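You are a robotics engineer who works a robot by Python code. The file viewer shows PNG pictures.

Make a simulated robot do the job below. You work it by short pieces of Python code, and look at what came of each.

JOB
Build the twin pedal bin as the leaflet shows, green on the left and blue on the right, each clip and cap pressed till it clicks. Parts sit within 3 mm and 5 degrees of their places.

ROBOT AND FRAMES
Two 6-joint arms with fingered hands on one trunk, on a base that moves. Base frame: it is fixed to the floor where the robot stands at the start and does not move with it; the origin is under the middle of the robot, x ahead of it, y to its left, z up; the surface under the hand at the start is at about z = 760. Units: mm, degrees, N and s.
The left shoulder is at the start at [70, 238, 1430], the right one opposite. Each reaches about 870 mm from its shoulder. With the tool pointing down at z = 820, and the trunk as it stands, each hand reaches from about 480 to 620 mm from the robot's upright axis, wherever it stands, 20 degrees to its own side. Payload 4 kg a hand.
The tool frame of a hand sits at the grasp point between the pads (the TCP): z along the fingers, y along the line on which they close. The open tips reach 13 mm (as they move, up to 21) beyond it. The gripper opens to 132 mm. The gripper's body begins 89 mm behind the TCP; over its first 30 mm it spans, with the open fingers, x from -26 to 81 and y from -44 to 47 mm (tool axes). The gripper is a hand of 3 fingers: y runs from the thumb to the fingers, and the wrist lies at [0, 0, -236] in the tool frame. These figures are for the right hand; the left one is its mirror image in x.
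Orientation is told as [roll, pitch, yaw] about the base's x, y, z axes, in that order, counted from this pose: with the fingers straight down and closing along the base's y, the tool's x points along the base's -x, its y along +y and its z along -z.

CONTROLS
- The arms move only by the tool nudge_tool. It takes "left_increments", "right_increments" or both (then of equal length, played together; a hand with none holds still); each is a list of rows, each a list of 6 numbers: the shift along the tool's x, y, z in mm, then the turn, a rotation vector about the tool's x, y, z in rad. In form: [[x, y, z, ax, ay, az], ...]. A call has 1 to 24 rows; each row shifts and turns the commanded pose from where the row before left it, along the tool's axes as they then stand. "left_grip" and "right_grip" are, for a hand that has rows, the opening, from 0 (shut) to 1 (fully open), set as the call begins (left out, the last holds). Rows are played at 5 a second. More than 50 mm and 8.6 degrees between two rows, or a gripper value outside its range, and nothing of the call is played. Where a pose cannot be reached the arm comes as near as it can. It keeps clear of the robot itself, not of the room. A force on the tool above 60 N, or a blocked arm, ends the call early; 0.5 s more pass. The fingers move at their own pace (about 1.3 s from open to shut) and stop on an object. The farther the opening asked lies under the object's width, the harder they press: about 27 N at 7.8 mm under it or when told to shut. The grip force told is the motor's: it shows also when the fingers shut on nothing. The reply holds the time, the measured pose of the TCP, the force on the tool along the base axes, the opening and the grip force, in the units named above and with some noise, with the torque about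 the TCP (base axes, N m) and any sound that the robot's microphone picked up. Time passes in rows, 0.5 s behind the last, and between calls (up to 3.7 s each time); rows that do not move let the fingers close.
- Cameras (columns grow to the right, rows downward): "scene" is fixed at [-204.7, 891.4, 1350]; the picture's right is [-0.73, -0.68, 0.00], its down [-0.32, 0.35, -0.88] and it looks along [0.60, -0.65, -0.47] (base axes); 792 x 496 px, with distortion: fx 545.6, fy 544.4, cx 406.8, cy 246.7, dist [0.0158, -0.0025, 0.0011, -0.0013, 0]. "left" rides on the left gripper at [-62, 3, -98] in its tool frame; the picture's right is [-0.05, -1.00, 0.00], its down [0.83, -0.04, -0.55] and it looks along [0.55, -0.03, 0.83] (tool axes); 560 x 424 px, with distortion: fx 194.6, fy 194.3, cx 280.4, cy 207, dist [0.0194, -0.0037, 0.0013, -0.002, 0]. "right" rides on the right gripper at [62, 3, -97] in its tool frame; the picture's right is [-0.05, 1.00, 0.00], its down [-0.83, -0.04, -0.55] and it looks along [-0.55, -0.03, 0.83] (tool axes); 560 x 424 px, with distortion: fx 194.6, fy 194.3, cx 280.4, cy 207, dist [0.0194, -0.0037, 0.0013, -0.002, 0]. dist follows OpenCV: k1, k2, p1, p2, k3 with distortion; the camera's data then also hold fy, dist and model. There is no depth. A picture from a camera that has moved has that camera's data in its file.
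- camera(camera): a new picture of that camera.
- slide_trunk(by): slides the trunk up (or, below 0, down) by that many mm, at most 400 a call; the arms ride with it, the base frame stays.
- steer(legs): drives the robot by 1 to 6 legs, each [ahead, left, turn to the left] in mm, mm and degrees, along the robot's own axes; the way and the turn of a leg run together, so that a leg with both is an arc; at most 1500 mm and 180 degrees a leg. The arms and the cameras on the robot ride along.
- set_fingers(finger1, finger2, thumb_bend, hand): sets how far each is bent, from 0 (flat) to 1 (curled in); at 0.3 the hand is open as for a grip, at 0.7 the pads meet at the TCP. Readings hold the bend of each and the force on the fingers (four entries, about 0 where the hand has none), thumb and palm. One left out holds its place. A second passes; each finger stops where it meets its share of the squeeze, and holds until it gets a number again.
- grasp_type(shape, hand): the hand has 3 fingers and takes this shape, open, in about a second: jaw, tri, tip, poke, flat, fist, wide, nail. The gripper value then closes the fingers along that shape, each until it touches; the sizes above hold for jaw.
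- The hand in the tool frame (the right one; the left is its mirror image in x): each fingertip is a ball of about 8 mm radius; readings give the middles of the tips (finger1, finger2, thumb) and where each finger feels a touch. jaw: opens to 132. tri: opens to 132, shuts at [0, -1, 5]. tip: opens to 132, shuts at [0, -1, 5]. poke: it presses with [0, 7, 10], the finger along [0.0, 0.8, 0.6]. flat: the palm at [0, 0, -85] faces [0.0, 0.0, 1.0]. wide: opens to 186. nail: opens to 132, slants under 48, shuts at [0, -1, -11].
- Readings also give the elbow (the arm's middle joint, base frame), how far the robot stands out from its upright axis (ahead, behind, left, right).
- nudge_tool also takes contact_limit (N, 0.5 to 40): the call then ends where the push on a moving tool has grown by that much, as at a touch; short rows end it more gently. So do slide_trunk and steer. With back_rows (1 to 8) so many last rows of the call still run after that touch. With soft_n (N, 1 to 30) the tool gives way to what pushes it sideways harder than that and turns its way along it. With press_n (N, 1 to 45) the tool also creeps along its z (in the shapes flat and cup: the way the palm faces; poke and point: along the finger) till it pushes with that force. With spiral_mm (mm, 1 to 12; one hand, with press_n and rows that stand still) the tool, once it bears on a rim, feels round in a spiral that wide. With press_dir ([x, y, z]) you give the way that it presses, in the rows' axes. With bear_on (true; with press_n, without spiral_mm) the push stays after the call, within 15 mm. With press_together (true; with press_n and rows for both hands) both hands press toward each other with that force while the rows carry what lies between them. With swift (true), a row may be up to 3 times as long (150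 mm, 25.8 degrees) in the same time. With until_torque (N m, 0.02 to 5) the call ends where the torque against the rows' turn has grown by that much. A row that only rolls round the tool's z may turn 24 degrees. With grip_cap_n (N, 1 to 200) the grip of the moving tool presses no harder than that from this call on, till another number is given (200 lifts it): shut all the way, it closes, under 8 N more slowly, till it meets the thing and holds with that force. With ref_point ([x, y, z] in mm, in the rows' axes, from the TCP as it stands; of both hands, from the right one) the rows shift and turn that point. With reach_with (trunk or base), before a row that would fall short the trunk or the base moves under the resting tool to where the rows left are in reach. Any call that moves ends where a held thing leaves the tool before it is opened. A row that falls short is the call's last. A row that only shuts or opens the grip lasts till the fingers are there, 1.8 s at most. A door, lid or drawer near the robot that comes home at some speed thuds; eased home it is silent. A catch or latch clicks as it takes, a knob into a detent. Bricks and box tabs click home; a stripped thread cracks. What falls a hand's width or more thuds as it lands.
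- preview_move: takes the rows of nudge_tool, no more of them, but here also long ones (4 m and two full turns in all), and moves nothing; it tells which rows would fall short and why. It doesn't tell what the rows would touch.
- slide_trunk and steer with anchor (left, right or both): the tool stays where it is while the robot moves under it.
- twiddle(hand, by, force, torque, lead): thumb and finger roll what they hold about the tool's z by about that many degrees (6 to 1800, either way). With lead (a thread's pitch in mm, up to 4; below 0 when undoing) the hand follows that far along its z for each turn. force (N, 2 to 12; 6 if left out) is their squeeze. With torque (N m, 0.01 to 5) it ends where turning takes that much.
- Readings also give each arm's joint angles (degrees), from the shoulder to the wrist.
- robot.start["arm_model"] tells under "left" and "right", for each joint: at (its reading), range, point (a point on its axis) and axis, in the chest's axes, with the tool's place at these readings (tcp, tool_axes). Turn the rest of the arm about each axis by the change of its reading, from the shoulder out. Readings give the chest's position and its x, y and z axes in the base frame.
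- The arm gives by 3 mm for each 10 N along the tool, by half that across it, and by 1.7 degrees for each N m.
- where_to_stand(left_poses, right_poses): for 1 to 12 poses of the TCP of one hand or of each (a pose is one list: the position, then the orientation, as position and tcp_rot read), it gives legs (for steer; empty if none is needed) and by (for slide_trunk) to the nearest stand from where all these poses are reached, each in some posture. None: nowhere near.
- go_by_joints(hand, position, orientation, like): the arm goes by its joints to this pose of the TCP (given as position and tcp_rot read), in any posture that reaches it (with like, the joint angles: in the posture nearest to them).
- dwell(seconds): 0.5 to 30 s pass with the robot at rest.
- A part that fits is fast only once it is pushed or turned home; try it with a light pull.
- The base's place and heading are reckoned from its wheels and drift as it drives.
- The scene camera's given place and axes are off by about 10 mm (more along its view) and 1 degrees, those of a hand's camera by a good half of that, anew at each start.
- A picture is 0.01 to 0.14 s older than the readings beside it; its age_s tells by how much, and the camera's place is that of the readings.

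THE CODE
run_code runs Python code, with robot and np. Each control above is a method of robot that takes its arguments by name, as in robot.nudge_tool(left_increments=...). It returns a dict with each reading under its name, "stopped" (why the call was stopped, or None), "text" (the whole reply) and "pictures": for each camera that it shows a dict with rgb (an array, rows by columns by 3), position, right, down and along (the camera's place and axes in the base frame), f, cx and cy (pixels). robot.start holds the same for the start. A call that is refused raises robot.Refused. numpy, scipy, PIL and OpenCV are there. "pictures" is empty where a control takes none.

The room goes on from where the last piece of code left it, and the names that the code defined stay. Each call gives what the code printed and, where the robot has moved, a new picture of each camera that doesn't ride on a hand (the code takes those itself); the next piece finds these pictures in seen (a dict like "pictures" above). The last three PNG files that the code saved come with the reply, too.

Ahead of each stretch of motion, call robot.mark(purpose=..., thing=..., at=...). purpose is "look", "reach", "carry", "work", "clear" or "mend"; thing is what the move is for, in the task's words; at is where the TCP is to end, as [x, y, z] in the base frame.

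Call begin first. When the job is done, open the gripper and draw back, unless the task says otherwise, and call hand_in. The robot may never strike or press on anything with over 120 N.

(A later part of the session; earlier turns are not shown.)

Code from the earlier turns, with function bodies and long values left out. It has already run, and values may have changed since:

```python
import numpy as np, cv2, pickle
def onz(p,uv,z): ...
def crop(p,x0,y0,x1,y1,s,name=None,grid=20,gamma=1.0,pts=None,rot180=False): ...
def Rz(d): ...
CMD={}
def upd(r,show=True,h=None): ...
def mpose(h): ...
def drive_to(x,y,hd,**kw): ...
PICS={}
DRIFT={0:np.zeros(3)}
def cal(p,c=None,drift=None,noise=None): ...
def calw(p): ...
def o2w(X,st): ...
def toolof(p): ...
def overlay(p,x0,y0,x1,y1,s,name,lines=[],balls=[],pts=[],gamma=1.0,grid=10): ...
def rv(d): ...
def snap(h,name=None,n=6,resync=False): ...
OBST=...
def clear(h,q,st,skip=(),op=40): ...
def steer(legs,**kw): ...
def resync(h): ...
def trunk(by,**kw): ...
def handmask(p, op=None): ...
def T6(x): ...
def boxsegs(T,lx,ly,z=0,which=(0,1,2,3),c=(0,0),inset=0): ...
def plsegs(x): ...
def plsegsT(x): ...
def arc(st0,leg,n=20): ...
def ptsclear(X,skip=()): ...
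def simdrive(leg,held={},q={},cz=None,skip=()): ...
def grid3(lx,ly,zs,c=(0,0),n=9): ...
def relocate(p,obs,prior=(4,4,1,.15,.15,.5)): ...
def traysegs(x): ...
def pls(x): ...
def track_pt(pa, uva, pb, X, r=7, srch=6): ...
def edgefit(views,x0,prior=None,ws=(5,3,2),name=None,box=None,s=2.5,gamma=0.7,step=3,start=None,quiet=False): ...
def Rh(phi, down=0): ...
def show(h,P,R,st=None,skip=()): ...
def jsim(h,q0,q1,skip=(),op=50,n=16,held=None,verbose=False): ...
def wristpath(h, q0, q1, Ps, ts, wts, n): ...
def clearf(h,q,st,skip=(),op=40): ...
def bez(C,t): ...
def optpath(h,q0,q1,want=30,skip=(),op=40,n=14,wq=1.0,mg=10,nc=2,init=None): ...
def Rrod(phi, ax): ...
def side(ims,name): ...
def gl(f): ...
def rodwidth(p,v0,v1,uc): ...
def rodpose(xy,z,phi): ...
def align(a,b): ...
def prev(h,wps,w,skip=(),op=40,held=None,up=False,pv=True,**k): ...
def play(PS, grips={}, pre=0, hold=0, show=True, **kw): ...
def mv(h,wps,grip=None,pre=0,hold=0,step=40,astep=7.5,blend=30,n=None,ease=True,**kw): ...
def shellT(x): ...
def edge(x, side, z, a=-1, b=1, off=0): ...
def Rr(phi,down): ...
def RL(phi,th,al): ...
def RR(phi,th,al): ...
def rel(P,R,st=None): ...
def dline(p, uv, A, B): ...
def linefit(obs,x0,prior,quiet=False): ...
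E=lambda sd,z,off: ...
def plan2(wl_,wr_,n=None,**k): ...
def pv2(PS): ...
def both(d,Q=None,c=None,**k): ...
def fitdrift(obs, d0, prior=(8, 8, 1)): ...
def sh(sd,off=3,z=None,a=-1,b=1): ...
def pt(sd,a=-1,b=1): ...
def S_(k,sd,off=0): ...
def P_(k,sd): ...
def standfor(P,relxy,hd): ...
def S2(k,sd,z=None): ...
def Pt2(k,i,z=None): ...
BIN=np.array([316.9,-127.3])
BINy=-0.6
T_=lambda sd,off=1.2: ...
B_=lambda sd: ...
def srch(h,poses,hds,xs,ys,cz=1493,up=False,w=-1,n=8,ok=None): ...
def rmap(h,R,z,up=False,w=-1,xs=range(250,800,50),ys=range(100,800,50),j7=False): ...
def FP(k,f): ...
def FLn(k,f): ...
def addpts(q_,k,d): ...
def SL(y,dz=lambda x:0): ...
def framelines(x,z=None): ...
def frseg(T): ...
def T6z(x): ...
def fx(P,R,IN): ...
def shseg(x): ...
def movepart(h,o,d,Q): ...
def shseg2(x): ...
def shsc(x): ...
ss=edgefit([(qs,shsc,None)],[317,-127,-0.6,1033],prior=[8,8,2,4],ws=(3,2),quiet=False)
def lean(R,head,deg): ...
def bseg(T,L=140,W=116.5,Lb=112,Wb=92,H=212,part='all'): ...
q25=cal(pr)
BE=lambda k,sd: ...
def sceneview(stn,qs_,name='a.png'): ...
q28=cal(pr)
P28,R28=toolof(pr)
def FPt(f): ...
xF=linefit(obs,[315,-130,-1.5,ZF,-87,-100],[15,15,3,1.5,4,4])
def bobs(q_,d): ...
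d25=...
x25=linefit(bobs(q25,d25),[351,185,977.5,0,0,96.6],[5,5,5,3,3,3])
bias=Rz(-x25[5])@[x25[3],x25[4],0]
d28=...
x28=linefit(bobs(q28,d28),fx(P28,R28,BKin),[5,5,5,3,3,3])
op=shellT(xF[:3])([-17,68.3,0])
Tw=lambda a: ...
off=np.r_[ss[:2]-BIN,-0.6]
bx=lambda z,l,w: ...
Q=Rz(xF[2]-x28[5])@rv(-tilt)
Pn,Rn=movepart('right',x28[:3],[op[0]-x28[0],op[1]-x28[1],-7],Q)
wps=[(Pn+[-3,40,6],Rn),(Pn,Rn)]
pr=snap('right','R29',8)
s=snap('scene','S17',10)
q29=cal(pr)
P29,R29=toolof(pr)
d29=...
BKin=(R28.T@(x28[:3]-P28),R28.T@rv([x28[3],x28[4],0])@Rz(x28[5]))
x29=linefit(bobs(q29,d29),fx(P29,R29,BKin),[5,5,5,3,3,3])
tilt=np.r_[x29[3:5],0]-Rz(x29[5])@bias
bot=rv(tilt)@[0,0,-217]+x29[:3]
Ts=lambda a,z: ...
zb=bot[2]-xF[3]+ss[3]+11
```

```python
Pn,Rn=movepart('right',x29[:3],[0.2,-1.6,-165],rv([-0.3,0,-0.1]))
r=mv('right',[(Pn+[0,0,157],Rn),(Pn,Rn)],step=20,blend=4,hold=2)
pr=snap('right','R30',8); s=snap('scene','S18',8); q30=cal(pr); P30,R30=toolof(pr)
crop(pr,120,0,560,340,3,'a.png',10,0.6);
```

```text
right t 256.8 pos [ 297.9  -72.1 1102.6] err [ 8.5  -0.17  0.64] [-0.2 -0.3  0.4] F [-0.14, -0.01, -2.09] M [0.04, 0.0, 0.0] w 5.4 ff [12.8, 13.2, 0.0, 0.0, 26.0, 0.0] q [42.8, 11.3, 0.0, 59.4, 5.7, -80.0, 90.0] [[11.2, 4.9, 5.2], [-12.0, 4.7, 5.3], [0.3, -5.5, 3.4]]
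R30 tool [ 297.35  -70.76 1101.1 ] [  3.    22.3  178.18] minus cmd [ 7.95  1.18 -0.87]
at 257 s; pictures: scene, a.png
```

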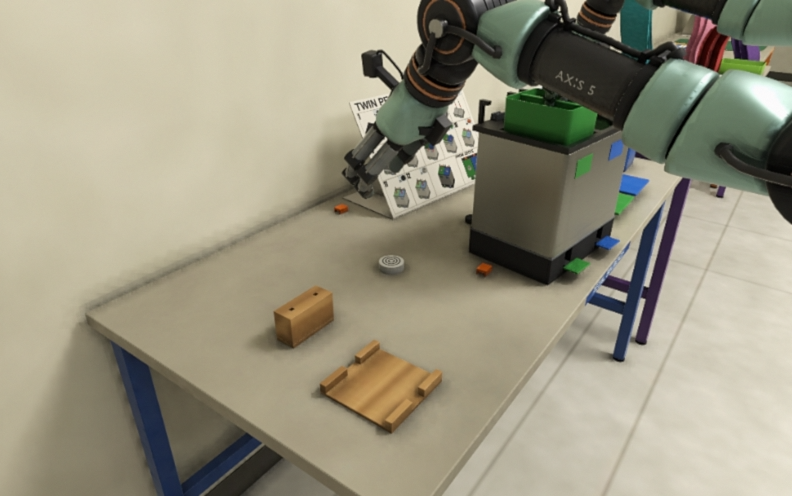

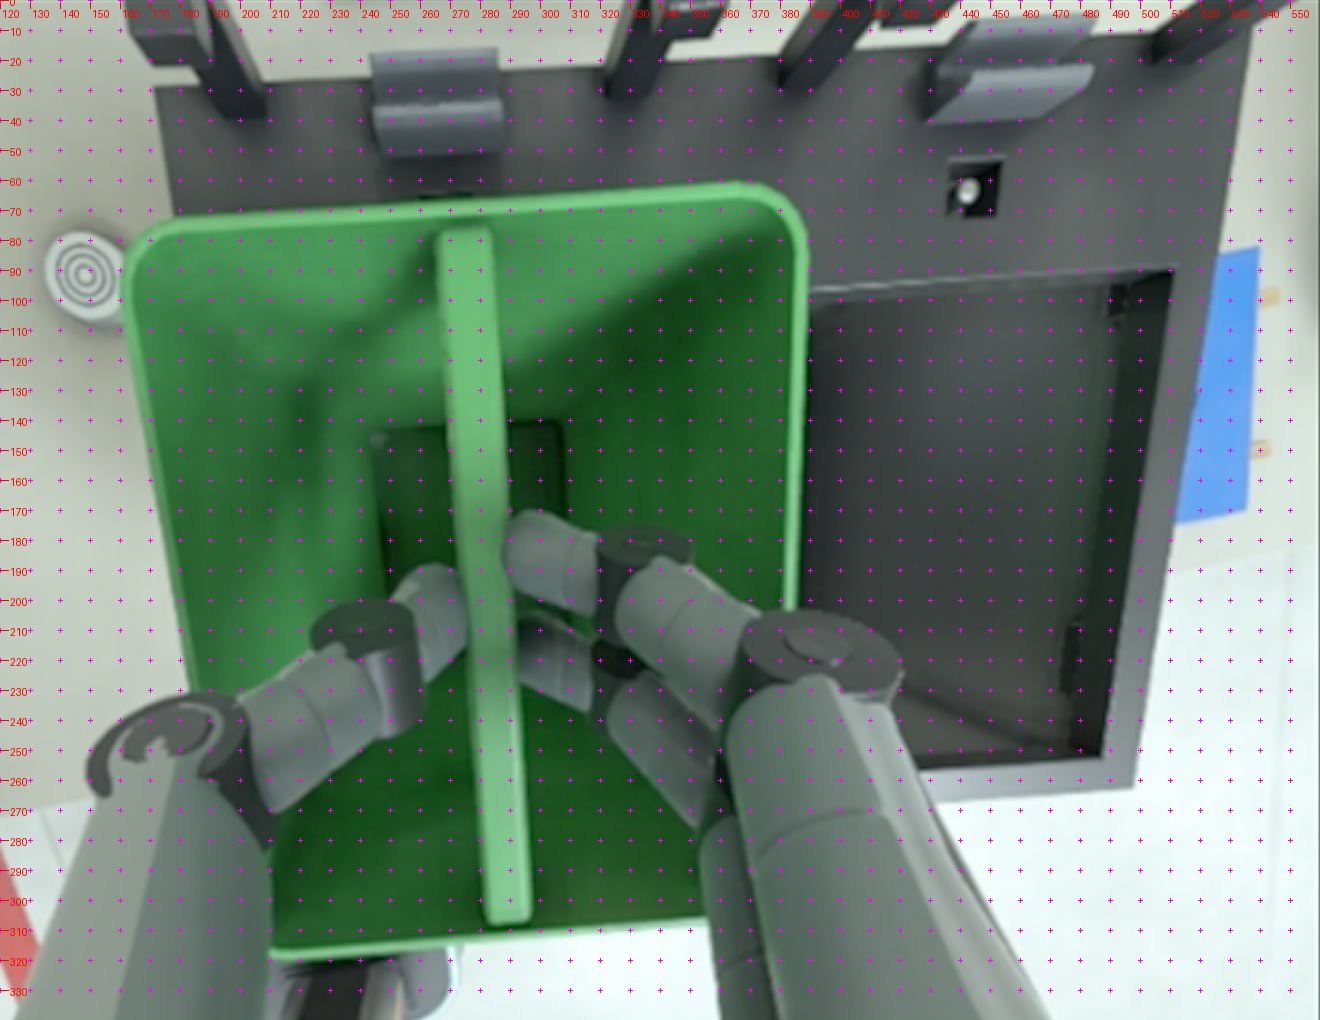

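```python
import inspect
P,R=CMD['right']
robot.mark(purpose='carry',thing='green bucket',at=[297.5,-71,1036])
ps=[(P+[0,0,-d],R) for d in [8,18,28,38,48,55,60,64,67,70]]
r=play({'right':ps},contact_limit=6,hold=0)
r=upd(robot.dwell(seconds=0.5),False); print(mpose('right')[0],r['right_mean force'],r['right_moment'])
p=snap('right','R31'); crop(p,0,0,560,424,2,'a.png',gamma=0.7)
```

```text
right t 260.6 pos [ 299.4  -72.4 1036.1] err [10.   -0.47  4.14] [-0.1 -0.5  0.5] F [-0.5, 0.2, 2.1] M [0.01, 0.03, -0.02] w 5.4 ff [13.3, 13.8, 0.0, 0.0, 27.1, 0.0] q [42.9, 10.4, 0.0, 47.1, 5.2, -67.8, 89.3] [[12.4, 4.8, 4.7], [-11.7, 4.8, 4.1], [0.1, -5.1, 3.8]]
STOPPED stopped in row 10 (right hand): the force on the tool changed by as much as was asked; the commanded pose now lies on the row's line, as far along as the tool got
[ 299.4  -72.5 1036.1] [-0.86, -0.04, 1.4] [0.01, 0.02, 0.02]
R31 tool [ 299.25  -71.5  1035.88] [  2.9   22.34 178.23] minus cmd [-0.1   0.39 -0.11]
at 261 s; pictures: scene, a.png
```

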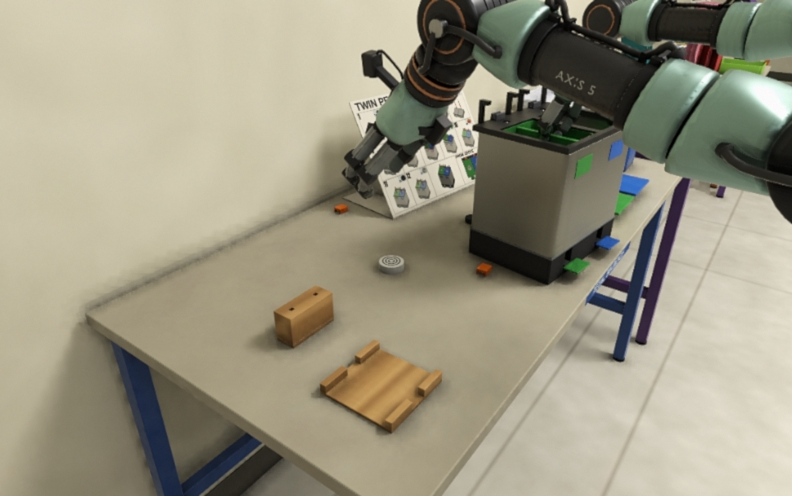

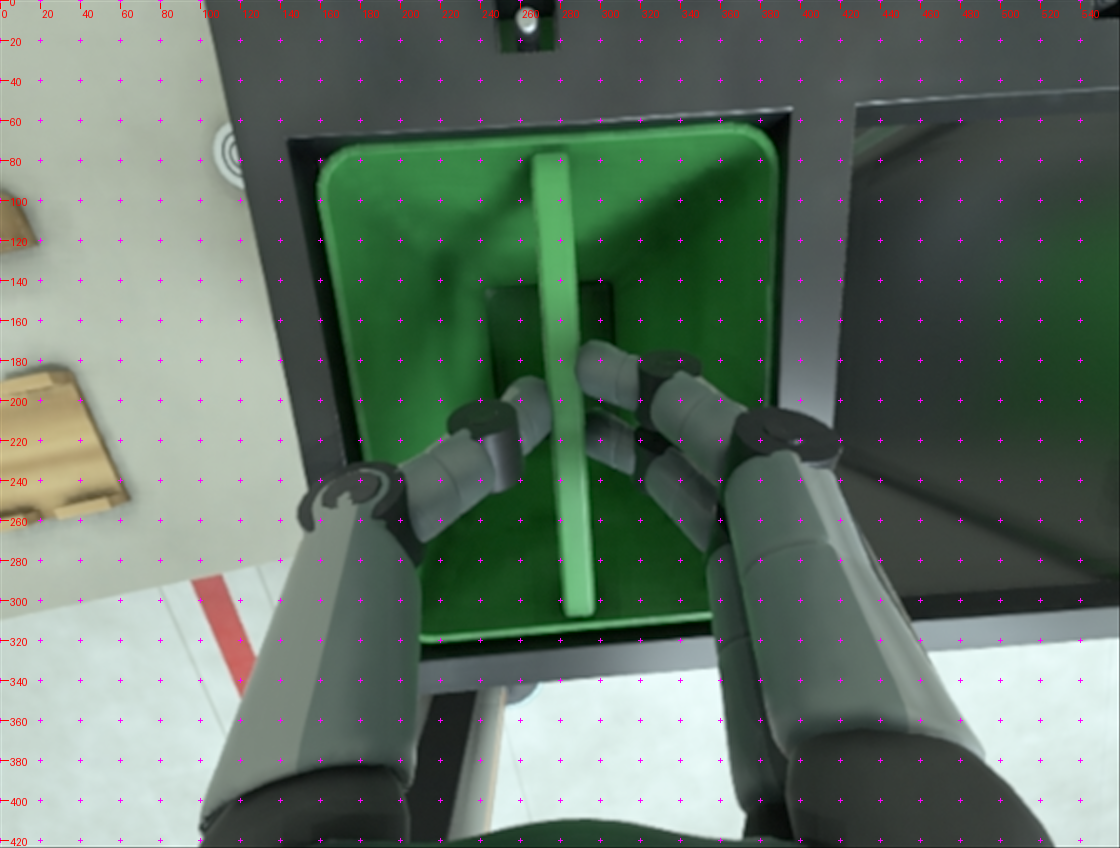

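```python
q=cal(PICS['R31'])
for nm,uv in [('opBL',(143.5,69.5)),('opBR',(396.5,54)),('op2BL',(428,51.5))]:
    print(nm,onz(q,uv,1042.7))
for nm,uv in [('Bk',(220,69.5)),('Bk',(340,63)),('L',(160.5,110)),('L',(178,220)),('R',(388.5,110)),('R',(386.5,195)),('F',(220,321)),('F',(350,310))]:
    print(nm,onz(q,uv,1040))
for nm,uv in [('opL',(151,110)),('opL',(170,220)),('opR',(394,110)),('opR',(389.5,195)),('opF',(220,330)),('opF',(350,319))]:
    print(nm,onz(q,uv,1042.7))
a=crop(q,130,40,230,240,4,None,10,0.6); b=crop(q,350,40,450,240,4,None,10,0.6); side([a,b],'a.png')
crop(q,200,280,380,360,5,'b.png',10,0.6)
```

```text
opBL [ 374.53  -11.22 1042.7 ]
opBR [ 370.97 -135.36 1042.7 ]
op2BL [ 370.62 -151.05 1042.7 ]
Bk [ 372.96  -47.14 1040.  ]
Bk [ 370.77 -108.07 1040.  ]
L [ 356.85  -13.77 1040.  ]
L [ 297.89  -10.76 1040.  ]
R [ 346.16 -133.31 1040.  ]
R [ 300.06 -132.66 1040.  ]
F [ 228.77  -24.3  1040.  ]
F [ 226.41 -108.88 1040.  ]
opL [ 356.37  -10.49 1042.7 ]
opL [ 298.93   -7.83 1042.7 ]
opR [ 345.28 -134.65 1042.7 ]
opR [ 300.4  -132.85 1042.7 ]
opF [ 224.6   -24.43 1042.7 ]
opF [ 222.19 -107.71 1042.7 ]
at 261 s; pictures: a.png, b.png
```

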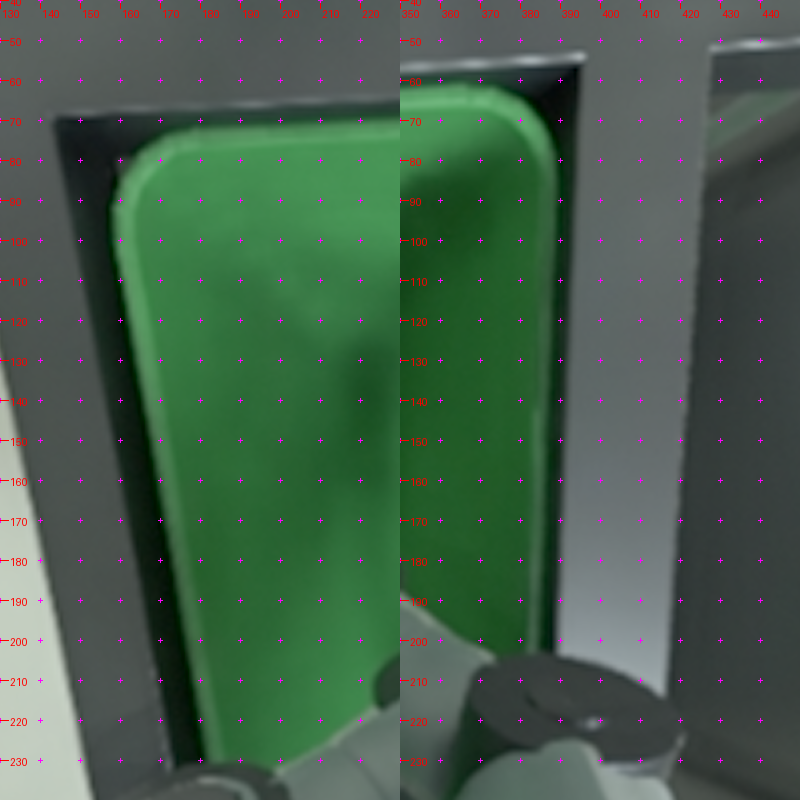

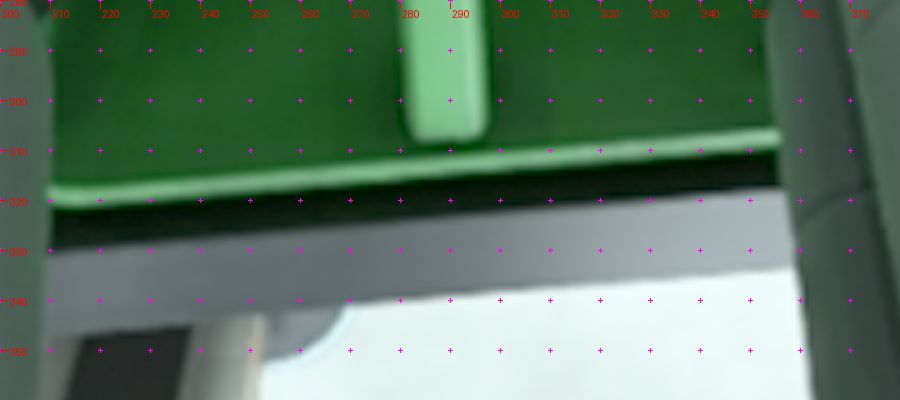

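```python
P,R=CMD['right']
robot.mark(purpose='carry',thing='green bucket',at=list(map(float,P+[-1.8,1,0])))
r=play({'right':[(P+[-1.0,0.5,1.0],R),(P+[-2.0,1.1,1.0],R),(P+[-2.0,1.1,0.3],R)]},hold=2)
p=snap('right','R32'); q=cal(p)
a=crop(q,130,40,230,240,4,None,10,0.6); b=crop(q,350,40,450,240,4,None,10,0.6); side([a,b],'a.png')
crop(q,200,280,380,360,5,'b.png',10,0.6)
```

```text
right t 262.8 pos [ 295.2  -71.7 1036.8] err [-2.15 -0.91  0.52] [-0.   0.1 -0.1] F [0.39, 0.01, -0.95] M [-0.01, 0.02, -0.01] w 5.5 ff [12.9, 13.6, 0.1, 0.0, 26.4, 0.0] q [41.8, 10.4, 0.0, 49.2, 5.2, -68.8, 89.6] [[11.6, 5.4, 4.7], [-12.7, 5.8, 3.6], [-0.4, -4.8, 4.1]]
R32 tool [ 296.2   -71.33 1036.17] [  2.87  22.37 178.16] minus cmd [-1.15 -0.54 -0.12]
at 263 s; pictures: scene, a.png, b.png
```

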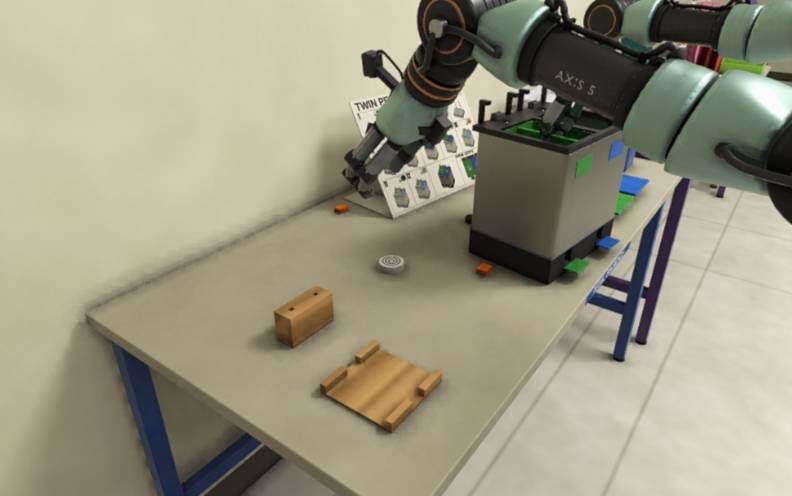

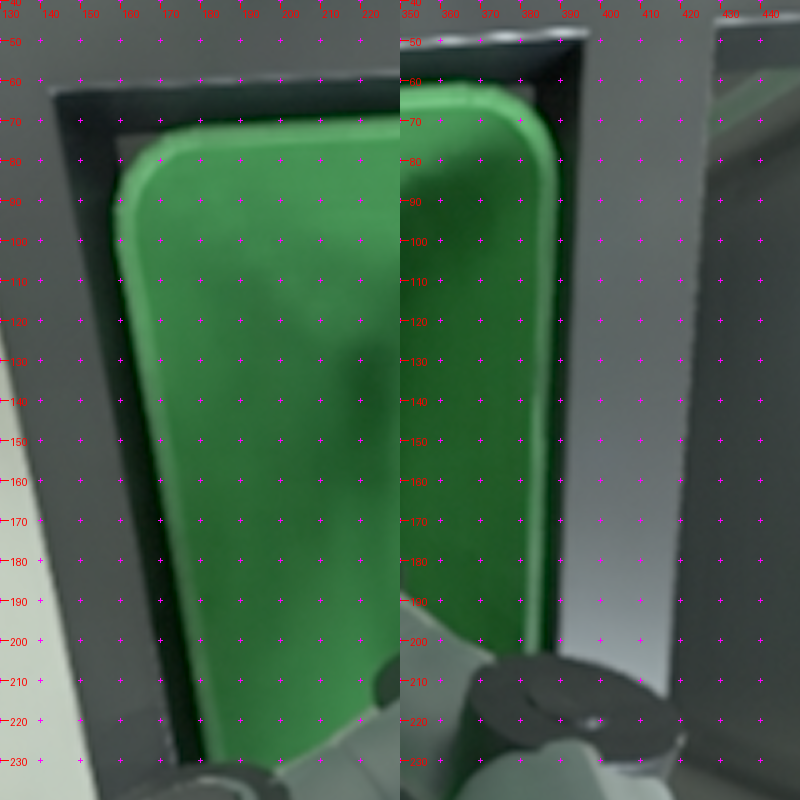

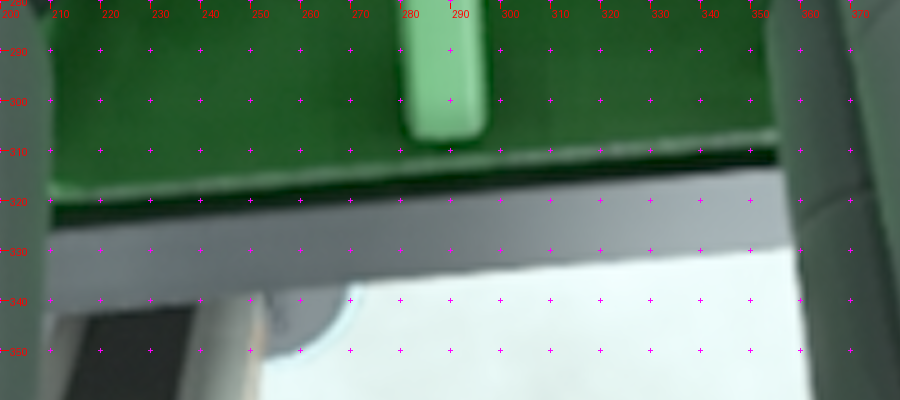

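```python
for k,p in PICS.items():
    print(k,p['cam'],p['st'],np.round(calw(p)['position']),np.round(calw(p)['along'],2),end=' | ')
print()
print(OBST)
```

```text
S0 scene 0 [-192.  891. 1337.] [ 0.59 -0.65 -0.47] | L0 left 0 [ 702.   54. 1163.] [-0.55 -0.03 -0.83] | R0 right 0 [ 306. -360. 1113.] [ 0.55 -0.03 -0.83] | L1 left 1 [ 441. -341. 1162.] [-0.5   0.24 -0.83] | L2 left 1 [ 263.  -71. 1002.] [ 0.55  0.08 -0.83] | L3 left 1 [187. 443. 951.] [ 0.55  0.09 -0.83] | R1 right 1 [-105. -517. 1113.] [ 0.47 -0.29 -0.83] | L4 left 1 [211. 475. 887.] [ 0.55  0.1  -0.83] | L5 left 1 [209. 471. 926.] [ 0.55  0.1  -0.83] | L6 left 1 [259. -62. 949.] [ 0.51  0.02 -0.86] | L7 left 1 [256. -62. 906.] [ 0.5   0.02 -0.87] | L8 left 1 [259. -63. 889.] [ 0.5   0.02 -0.87] | L9 left 1 [237. -54. 943.] [ 0.55  0.04 -0.84] | L10 left 1 [226. 395. 920.] [ 0.55  0.1  -0.83] | L11 left 2 [ 252. -202.  949.] [ 0.55  0.02 -0.83] | L12 left 2 [ 255. -201.  909.] [ 0.51  0.02 -0.86] | L13 left 2 [ 255. -204.  888.] [ 0.51  0.02 -0.86] | L14 left 2 [ 243. -189.  945.] [ 0.54  0.04 -0.84] | L15 left 2 [209.  68. 915.] [ 0.45  0.45 -0.77] | L16 left 2 [211.  67. 869.] [ 0.45  0.45 -0.77] | L17 left 2 [207.  67. 915.] [ 0.45  0.45 -0.77] | L18 left 2 [208. -62. 916.] [ 0.59  0.06 -0.8 ] | L19 left 2 [211. -61. 902.] [ 0.59  0.07 -0.8 ] | L20 left 2 [210. -62. 895.] [ 0.59  0.07 -0.8 ] | L21 left 2 [209. -62. 896.] [ 0.6   0.07 -0.8 ] | L22 left 2 [206. -65. 945.] [ 0.6   0.08 -0.8 ] | L23 left 2 [202. 151. 920.] [-0.11  0.55 -0.83] | L24 left 2 [204. 149. 914.] [-0.11  0.54 -0.83] | L25 left 2 [ 279. -250.  920.] [-0.04  0.56 -0.83] | L26 left 2 [ 277. -250.  906.] [-0.04  0.56 -0.83] | L27 left 2 [ 298. -242.  964.] [-0.04  0.56 -0.83] | L28 left 3 [ 659.  445. 1120.] [-0.06  0.55 -0.83] | R2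 right 3 [ 405. -148. 1113.] [ 0.55 -0.03 -0.83] | L29 left 3 [652. 467. 926.] [-0.06  0.55 -0.83] | L30 left 3 [650. 464. 937.] [-0.06  0.55 -0.83] | L31 left 4 [ 312. -191. 1184.] [ 0.28  0.48 -0.83] | R3 right 4 [-194. -436. 1177.] [ 0.43 -0.35 -0.83] | L32 left 4 [ 264. -125.  969.] [ 0.56 -0.01 -0.83] | R4 right 4 [-190. -436. 1177.] [ 0.43 -0.35 -0.83] | L33 left 4 [ 258. -127.  948.] [ 0.56 -0.01 -0.83] | R5 right 4 [-190. -436. 1177.] [ 0.43 -0.35 -0.83] | L34 left 4 [ 257. -128.  947.] [ 0.56 -0.01 -0.83] | L35 left 4 [ 258. -128.  945.] [ 0.56 -0.01 -0.83] | L36 left 4 [ 388. -159. 1065.] [ 0.01  0.56 -0.83] | L37 left 4 [ 388. -159. 1064.] [ 0.01  0.56 -0.83] | L38 left 4 [ 474.  287. 1085.] [-0.1   0.54 -0.83] | L39 left 4 [ 474.  358. 1062.] [-0.1   0.54 -0.83] | L40 left 4 [ 475.  360. 1061.] [-0.1   0.54 -0.83] | L41 left 4 [ 475.  360. 1061.] [-0.1   0.54 -0.83] | L42 left 4 [ 351.  389. 1132.] [ 0.81  0.19 -0.56] | L43 left 4 [ 350.  382. 1009.] [ 0.82  0.21 -0.52] | L44 left 4 [ 355.  382. 1012.] [ 0.82  0.21 -0.53] | L45 left 4 [ 357.  382. 1013.] [ 0.82  0.21 -0.53] | L46 left 4 [ 348.  382. 1012.] [ 0.82  0.22 -0.53] | L47 left 4 [ 349.  382. 1012.] [ 0.82  0.22 -0.53] | L48 left 4 [ 347.  383. 1046.] [ 0.82  0.22 -0.53] | L49 left 4 [ 320. -122. 1132.] [ 0.63 -0.55 -0.55] | S1 scene 0 [-192.  891. 1337.] [ 0.59 -0.65 -0.47] | L50 left 4 [ 320. -123. 1115.] [ 0.64 -0.54 -0.54] | S2 scene 0 [-192.  891. 1337.] [ 0.59 -0.65 -0.47] | L51 left 4 [ 321. -124. 1030.] [ 0.64 -0.54 -0.55] | S3 scene 0 [-192.  891. 1337.] [ 0.59 -0.65 -0.47] | L52 left 4 [ 345.  442. 1131.] [ 0.8   0.24 -0.55] | L53 left 4 [ 350.  440. 1015.] [ 0.79  0.24 -0.56] | L54 left 4 [ 351.  439. 1014.] [ 0.79  0.24 -0.56] | L55 left 4 [ 350.  437. 1047.] [ 0.79  0.24 -0.56] | L56 left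 4 [ 304.   -2. 1126.] [ 0.75 -0.37 -0.55] | S4 scene 0 [-192.  891. 1337.] [ 0.59 -0.65 -0.47] | L57 left 4 [ 303.    0. 1115.] [ 0.75 -0.38 -0.55] | S5 scene 0 [-192.  891. 1337.] [ 0.59 -0.65 -0.47] | L58 left 4 [ 303.    0. 1029.] [ 0.75 -0.38 -0.55] | S6 scene 0 [-192.  891. 1337.] [ 0.59 -0.65 -0.47] | L59 left 4 [ 444. -247. 1248.] [-0.09 -0.15 -0.98] | R6 right 4 [ 265. -512. 1250.] [ 0.11  0.13 -0.98] | S7 scene 0 [-192.  891. 1337.] [ 0.59 -0.65 -0.47] | L60 left 5 [ 638.  392. 1249.] [ 0.02 -0.18 -0.98] | R7 right 5 [ 655.   72. 1252.] [ 0.01  0.17 -0.98] | L61 left 5 [ 633.  409. 1065.] [ 0.03 -0.16 -0.99] | R8 right 5 [ 661.   90. 1067.] [ 0.01  0.15 -0.99] | L62 left 5 [ 638.  404. 1061.] [ 0.03 -0.16 -0.99] | R9 right 5 [ 660.   85. 1065.] [ 0.01  0.15 -0.99] | L63 left 5 [ 636.  407. 1093.] [ 0.03 -0.16 -0.99] | R10 right 5 [ 659.   85. 1097.] [ 0.01  0.15 -0.99] | L64 left 6 [ 312.   39. 1369.] [ 0.02 -0.16 -0.99] | R11 right 6 [ 314. -281. 1374.] [ 0.02  0.14 -0.99] | L65 left 6 [ 310.   36. 1146.] [ 0.02 -0.16 -0.99] | R12 right 6 [ 312. -284. 1150.] [ 0.02  0.14 -0.99] | S8 scene 0 [-192.  891. 1337.] [ 0.59 -0.65 -0.47] | L66 left 6 [ 309.   37. 1125.] [ 0.02 -0.16 -0.99] | R13 right 6 [ 310. -282. 1129.] [ 0.02  0.14 -0.99] | S9 scene 0 [-192.  891. 1337.] [ 0.59 -0.65 -0.47] | S10 scene 0 [-192.  891. 1337.] [ 0.59 -0.65 -0.47] | R14 right 6 [ 311. -283. 1129.] [ 0.02  0.14 -0.99] | L67 left 6 [ 309.   39. 1213.] [ 0.02 -0.16 -0.99] | R15 right 6 [ 311. -281. 1218.] [ 0.02  0.14 -0.99] | S11 scene 0 [-192.  891. 1337.] [ 0.59 -0.65 -0.47] | R16 right 7 [ 753. -576. 1141.] [ 0.04 -0.55 -0.83] | L68 left 7 [ 669.    4. 1214.] [ 0.11 -0.12 -0.99] | R17 right 7 [ 744. -550.  920.] [ 0.04 -0.55 -0.83] | R18 right 7 [ 741. -553.  881.] [ 0.04 -0.55 -0.83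] | R19 right 7 [ 745. -554.  878.] [ 0.03 -0.55 -0.83] | R20 right 7 [ 744. -554.  909.] [ 0.03 -0.55 -0.83] | R21 right 8 [ 286. -130. 1203.] [ 0.55 -0.02 -0.84] | S12 scene 0 [-192.  891. 1337.] [ 0.59 -0.65 -0.47] | R22 right 8 [ 287. -128. 1156.] [ 0.54 -0.02 -0.84] | S13 scene 0 [-192.  891. 1337.] [ 0.59 -0.65 -0.47] | R23 right 8 [ 290. -125. 1141.] [ 0.54 -0.02 -0.84] | S14 scene 0 [-192.  891. 1337.] [ 0.59 -0.65 -0.47] | R24 right 8 [ 348.  212. 1157.] [-0.   -0.2  -0.98] | S15 scene 0 [-192.  891. 1337.] [ 0.59 -0.65 -0.47] | R25 right 8 [ 349.  211. 1086.] [-0.   -0.2  -0.98] | R26 right 8 [ 348.  211. 1088.] [-0.   -0.2  -0.98] | R27 right 8 [ 503.  219. 1390.] [-0.19 -0.07 -0.98] | R28 right 9 [ 304.   94. 1389.] [-0.2   0.04 -0.98] | S16 scene 0 [-192.  891. 1337.] [ 0.59 -0.65 -0.47] | R29 right 9 [ 321.  -55. 1381.] [-0.19 -0.   -0.98] | S17 scene 0 [-192.  891. 1337.] [ 0.59 -0.65 -0.47] | R30 right 9 [ 321.  -56. 1217.] [-0.19 -0.01 -0.98] | S18 scene 0 [-192.  891. 1337.] [ 0.59 -0.65 -0.47] | R31 right 9 [ 322.  -57. 1151.] [-0.19 -0.01 -0.98] | R32 right 9 [ 319.  -57. 1152.] [-0.19 -0.01 -0.98] | 
{'block': ((460, 436), 7.5, 40, 102, 760, 820), 'bbucket': ((448, -768), 10, 143, 120, 760, 978), 'wall': ((930, 300), 7.3, 180, 3000, 0, 2500), 'leaf1': ((700, -202), -1.4, 100, 420, 760, 900), 'leaf2': ((790, -204), -1.4, 110, 420, 760, 1050), 'table': ((490, -130), 7.3, 720, 1500, 730, 760), 'bin': ((321.5, -127.3), -0.6, 212, 282, 760, 1045), 'lids': ((345, -475), 7, 215, 330, 760, 800), 'posts': ((416, -128), -0.6, 24, 262, 1040, 1100)}
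at 263 s; pictures: none, as the robot has not moved
```

```python
def sh2(names,fn,s=1.5,g=0.8):
    side([crop(PICS[n],0,0,560,424,s,None,40,g) for n in names],fn)
sh2(['R2','R6'],'a.png',1.7); sh2(['R14','L59'],'b.png',1.7); sh2(['R28','R30'],'c.png',1.7)
```

```text
at 263 s; pictures: a.png, b.png, c.png
```

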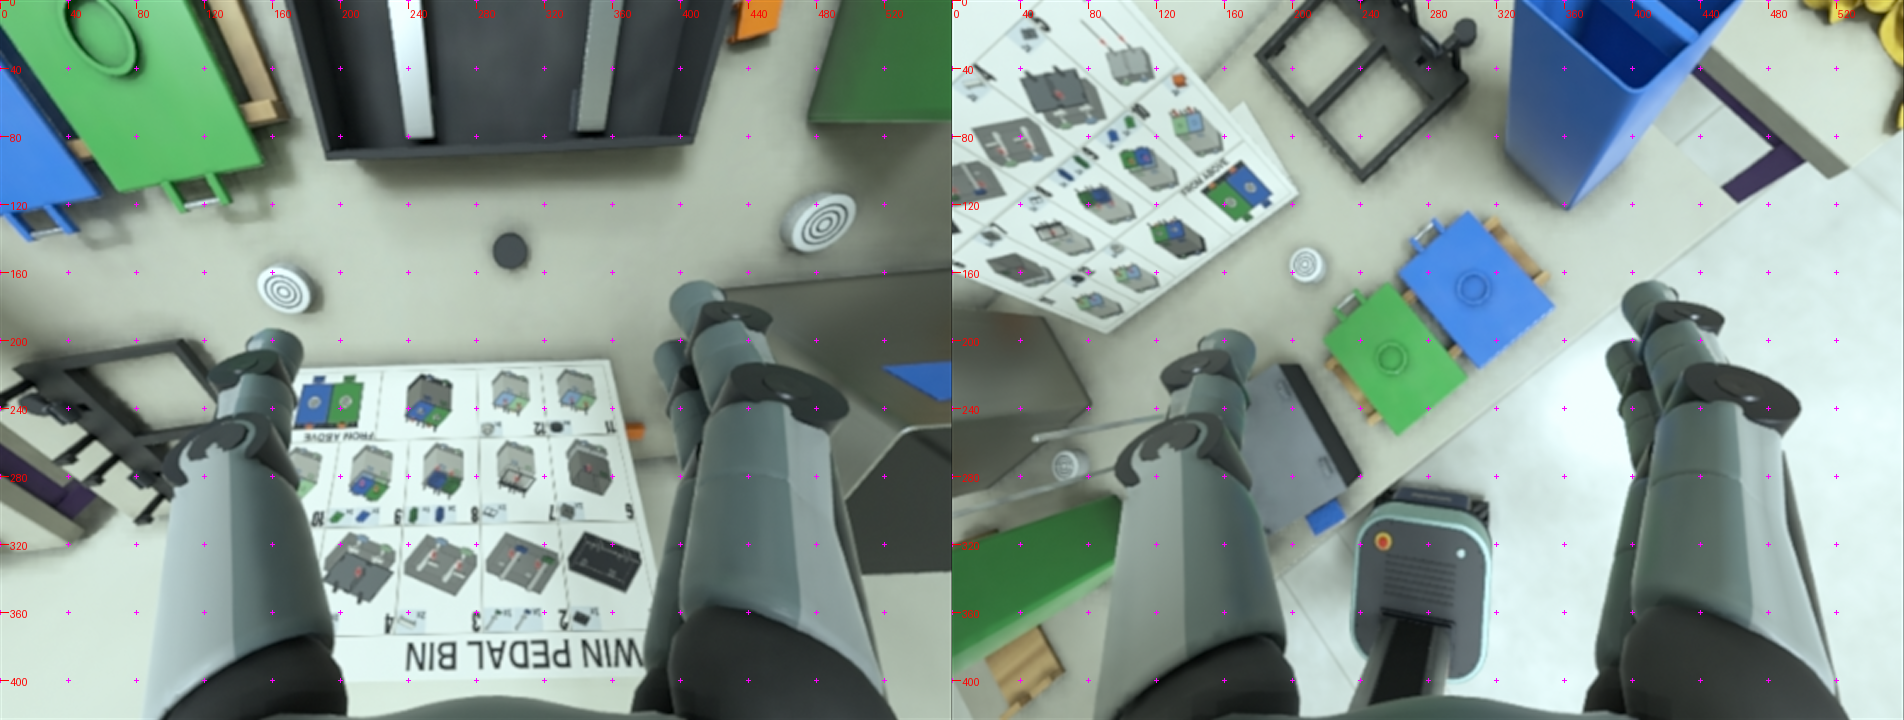

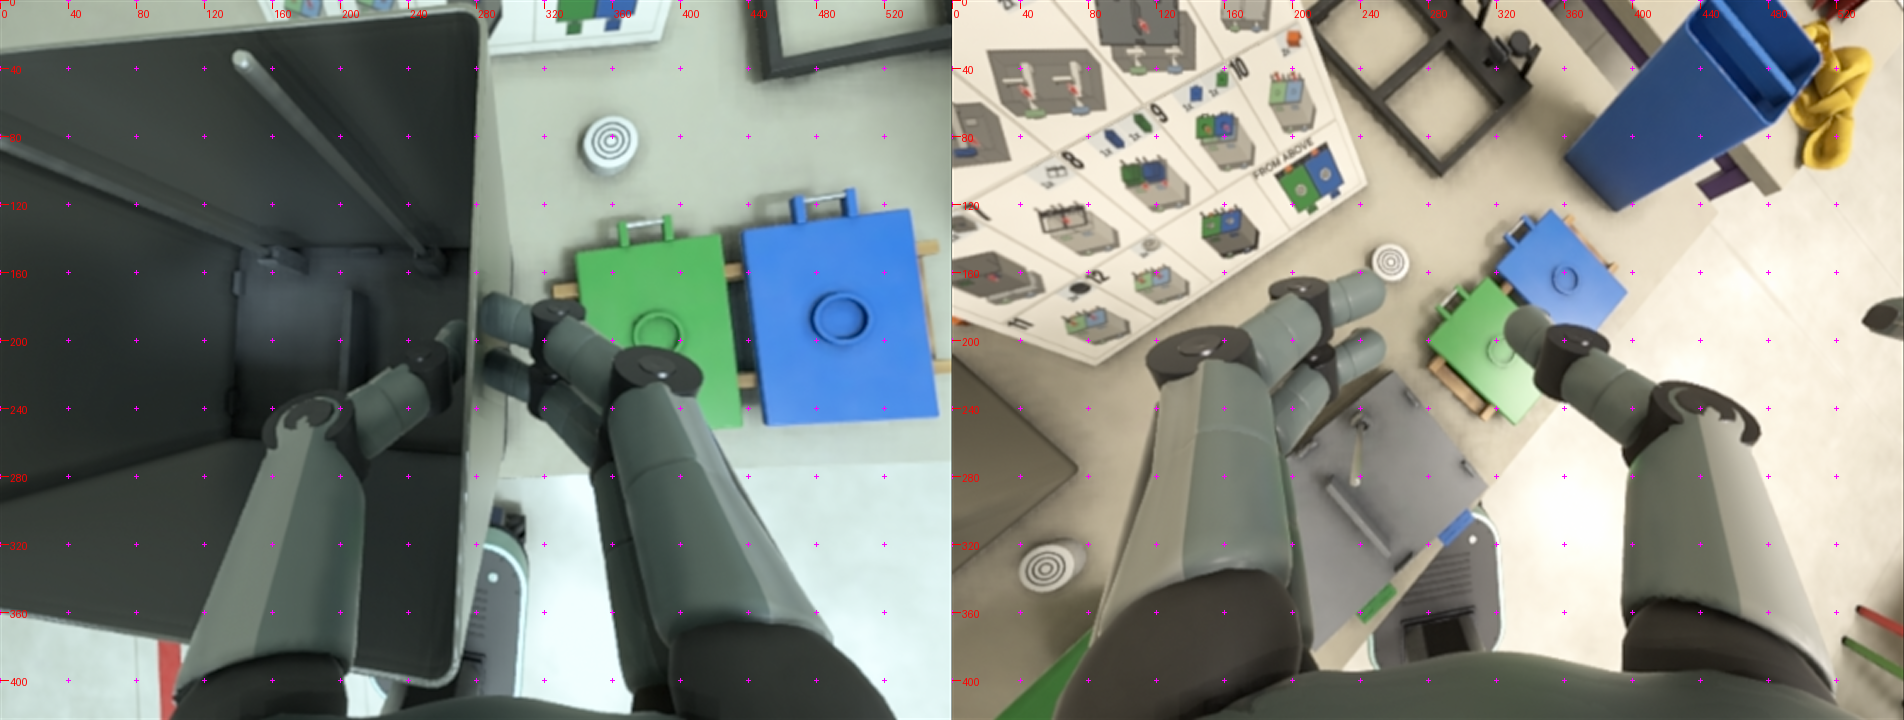

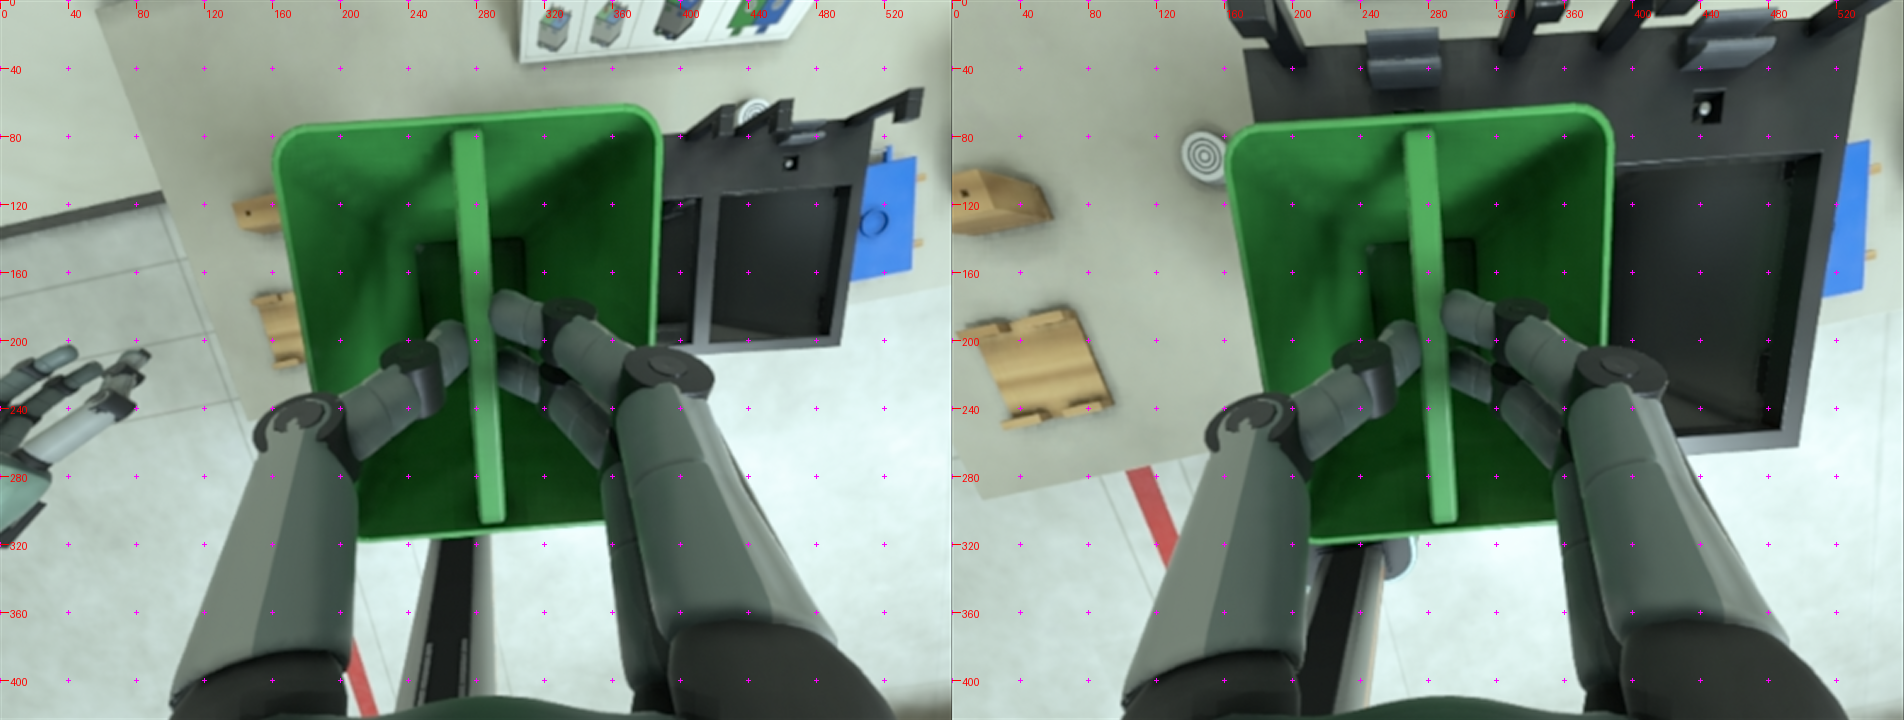

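```python
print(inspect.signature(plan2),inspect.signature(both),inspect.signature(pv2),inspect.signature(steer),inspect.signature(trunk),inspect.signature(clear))
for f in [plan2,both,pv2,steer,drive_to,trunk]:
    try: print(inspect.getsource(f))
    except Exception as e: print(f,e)
Pr,Rr_=CMD['right']; Pl,Rl_=CMD['left']
prev('right',[(Pr+[0,0,90],Rr_)],-1,skip=('bin',),op=30)
prev('left',[(Pl+[0,0,95],Rl_)],-1)
```

```text
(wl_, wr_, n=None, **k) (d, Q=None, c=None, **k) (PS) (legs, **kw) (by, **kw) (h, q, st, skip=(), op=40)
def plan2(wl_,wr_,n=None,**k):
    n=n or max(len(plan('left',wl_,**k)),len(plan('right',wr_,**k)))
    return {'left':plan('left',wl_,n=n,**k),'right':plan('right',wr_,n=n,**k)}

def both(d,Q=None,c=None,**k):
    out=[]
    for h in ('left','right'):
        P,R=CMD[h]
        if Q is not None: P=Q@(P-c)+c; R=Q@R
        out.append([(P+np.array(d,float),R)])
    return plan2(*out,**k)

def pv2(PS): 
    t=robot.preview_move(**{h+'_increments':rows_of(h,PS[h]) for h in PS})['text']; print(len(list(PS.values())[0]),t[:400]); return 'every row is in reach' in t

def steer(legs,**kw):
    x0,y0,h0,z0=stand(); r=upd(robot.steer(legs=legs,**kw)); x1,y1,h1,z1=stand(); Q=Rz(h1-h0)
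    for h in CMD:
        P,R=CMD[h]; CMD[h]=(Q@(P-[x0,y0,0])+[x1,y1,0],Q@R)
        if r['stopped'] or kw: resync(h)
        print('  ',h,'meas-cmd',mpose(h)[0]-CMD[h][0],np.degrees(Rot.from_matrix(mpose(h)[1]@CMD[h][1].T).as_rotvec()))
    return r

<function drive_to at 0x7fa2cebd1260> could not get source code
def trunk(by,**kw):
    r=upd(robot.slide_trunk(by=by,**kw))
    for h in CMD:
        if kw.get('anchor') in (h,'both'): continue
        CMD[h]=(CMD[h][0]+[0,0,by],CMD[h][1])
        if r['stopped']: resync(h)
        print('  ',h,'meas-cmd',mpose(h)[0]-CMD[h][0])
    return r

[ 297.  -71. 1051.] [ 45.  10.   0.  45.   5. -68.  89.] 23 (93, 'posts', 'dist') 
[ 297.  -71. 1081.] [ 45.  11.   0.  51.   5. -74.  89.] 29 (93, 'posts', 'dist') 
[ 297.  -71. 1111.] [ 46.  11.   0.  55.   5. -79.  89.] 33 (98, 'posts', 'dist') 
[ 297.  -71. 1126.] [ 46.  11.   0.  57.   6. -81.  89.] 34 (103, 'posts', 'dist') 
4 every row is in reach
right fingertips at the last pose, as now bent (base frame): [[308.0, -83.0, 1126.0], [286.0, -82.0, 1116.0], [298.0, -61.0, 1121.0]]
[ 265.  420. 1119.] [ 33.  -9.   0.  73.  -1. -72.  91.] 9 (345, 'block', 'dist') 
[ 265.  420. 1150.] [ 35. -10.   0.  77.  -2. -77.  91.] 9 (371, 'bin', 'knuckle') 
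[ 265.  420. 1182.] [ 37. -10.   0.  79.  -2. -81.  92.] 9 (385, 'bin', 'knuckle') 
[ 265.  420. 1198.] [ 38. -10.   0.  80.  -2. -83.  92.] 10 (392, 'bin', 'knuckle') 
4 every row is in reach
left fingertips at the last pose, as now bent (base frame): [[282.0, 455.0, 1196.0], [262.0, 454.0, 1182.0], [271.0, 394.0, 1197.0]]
at 263 s; pictures: scene
```

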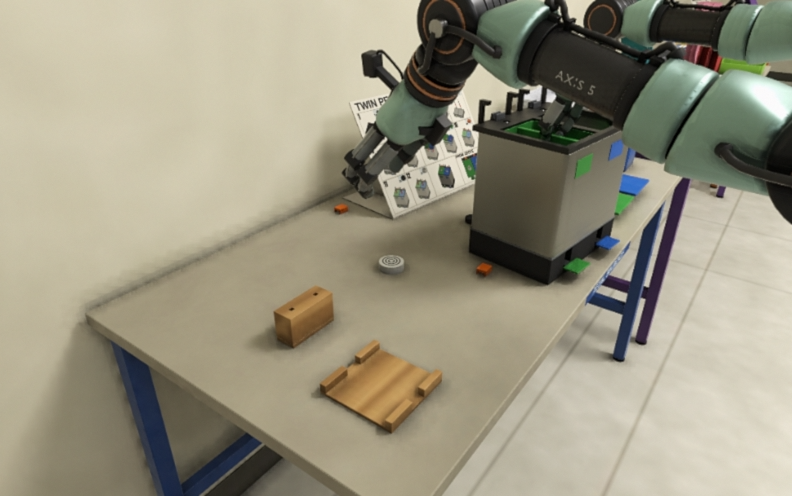

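```python
robot.mark(purpose='clear',thing='green bucket',at=list(map(float,Pr+[0,0,80])))
PS=plan2([(Pl+[0,0,85],Rl_)],[(Pr+[0,0,80],Rr_)],step=30)
r=play(PS,{'right':36},pre=3)
p=snap('right','R33'); crop(p,0,0,560,424,2,'a.png',gamma=0.6); p=snap('scene','S19'); crop(p,450,70,650,200,5,'b.png',gamma=0.6)
```

```text
left t 266.1 pos [ 269.2  426.4 1185.1] err [ 3.9   6.47 -2.83] [0.1 0.1 0.5] F [0.0, 0.4, -0.4] M [-0.03, 0.0, -0.03] w 44.9 ff [0.0, 0.0, 0.1, 0.0, 0.1, 0.0] q [36.4, -9.4, 0.0, 81.7, -1.6, -82.6, 91.6] 
right t 266.1 pos [ 295.5  -72.4 1114.9] err [-1.85 -1.61 -1.38] [-0.   0.1 -0.1] F [0.4, -0.3, -0.2] M [0.0, 0.0, -0.01] w 37.1 ff [0.0, 0.0, 0.0, 0.1, 0.0, 0.1] q [42.8, 11.6, 0.0, 61.8, 5.9, -82.4, 90.1] 
R33 tool [ 296.41  -71.11 1115.4 ] [  2.85  22.27 177.96] minus cmd [-0.94 -0.32 -0.88]
at 266 s; pictures: scene, a.png, b.png
```

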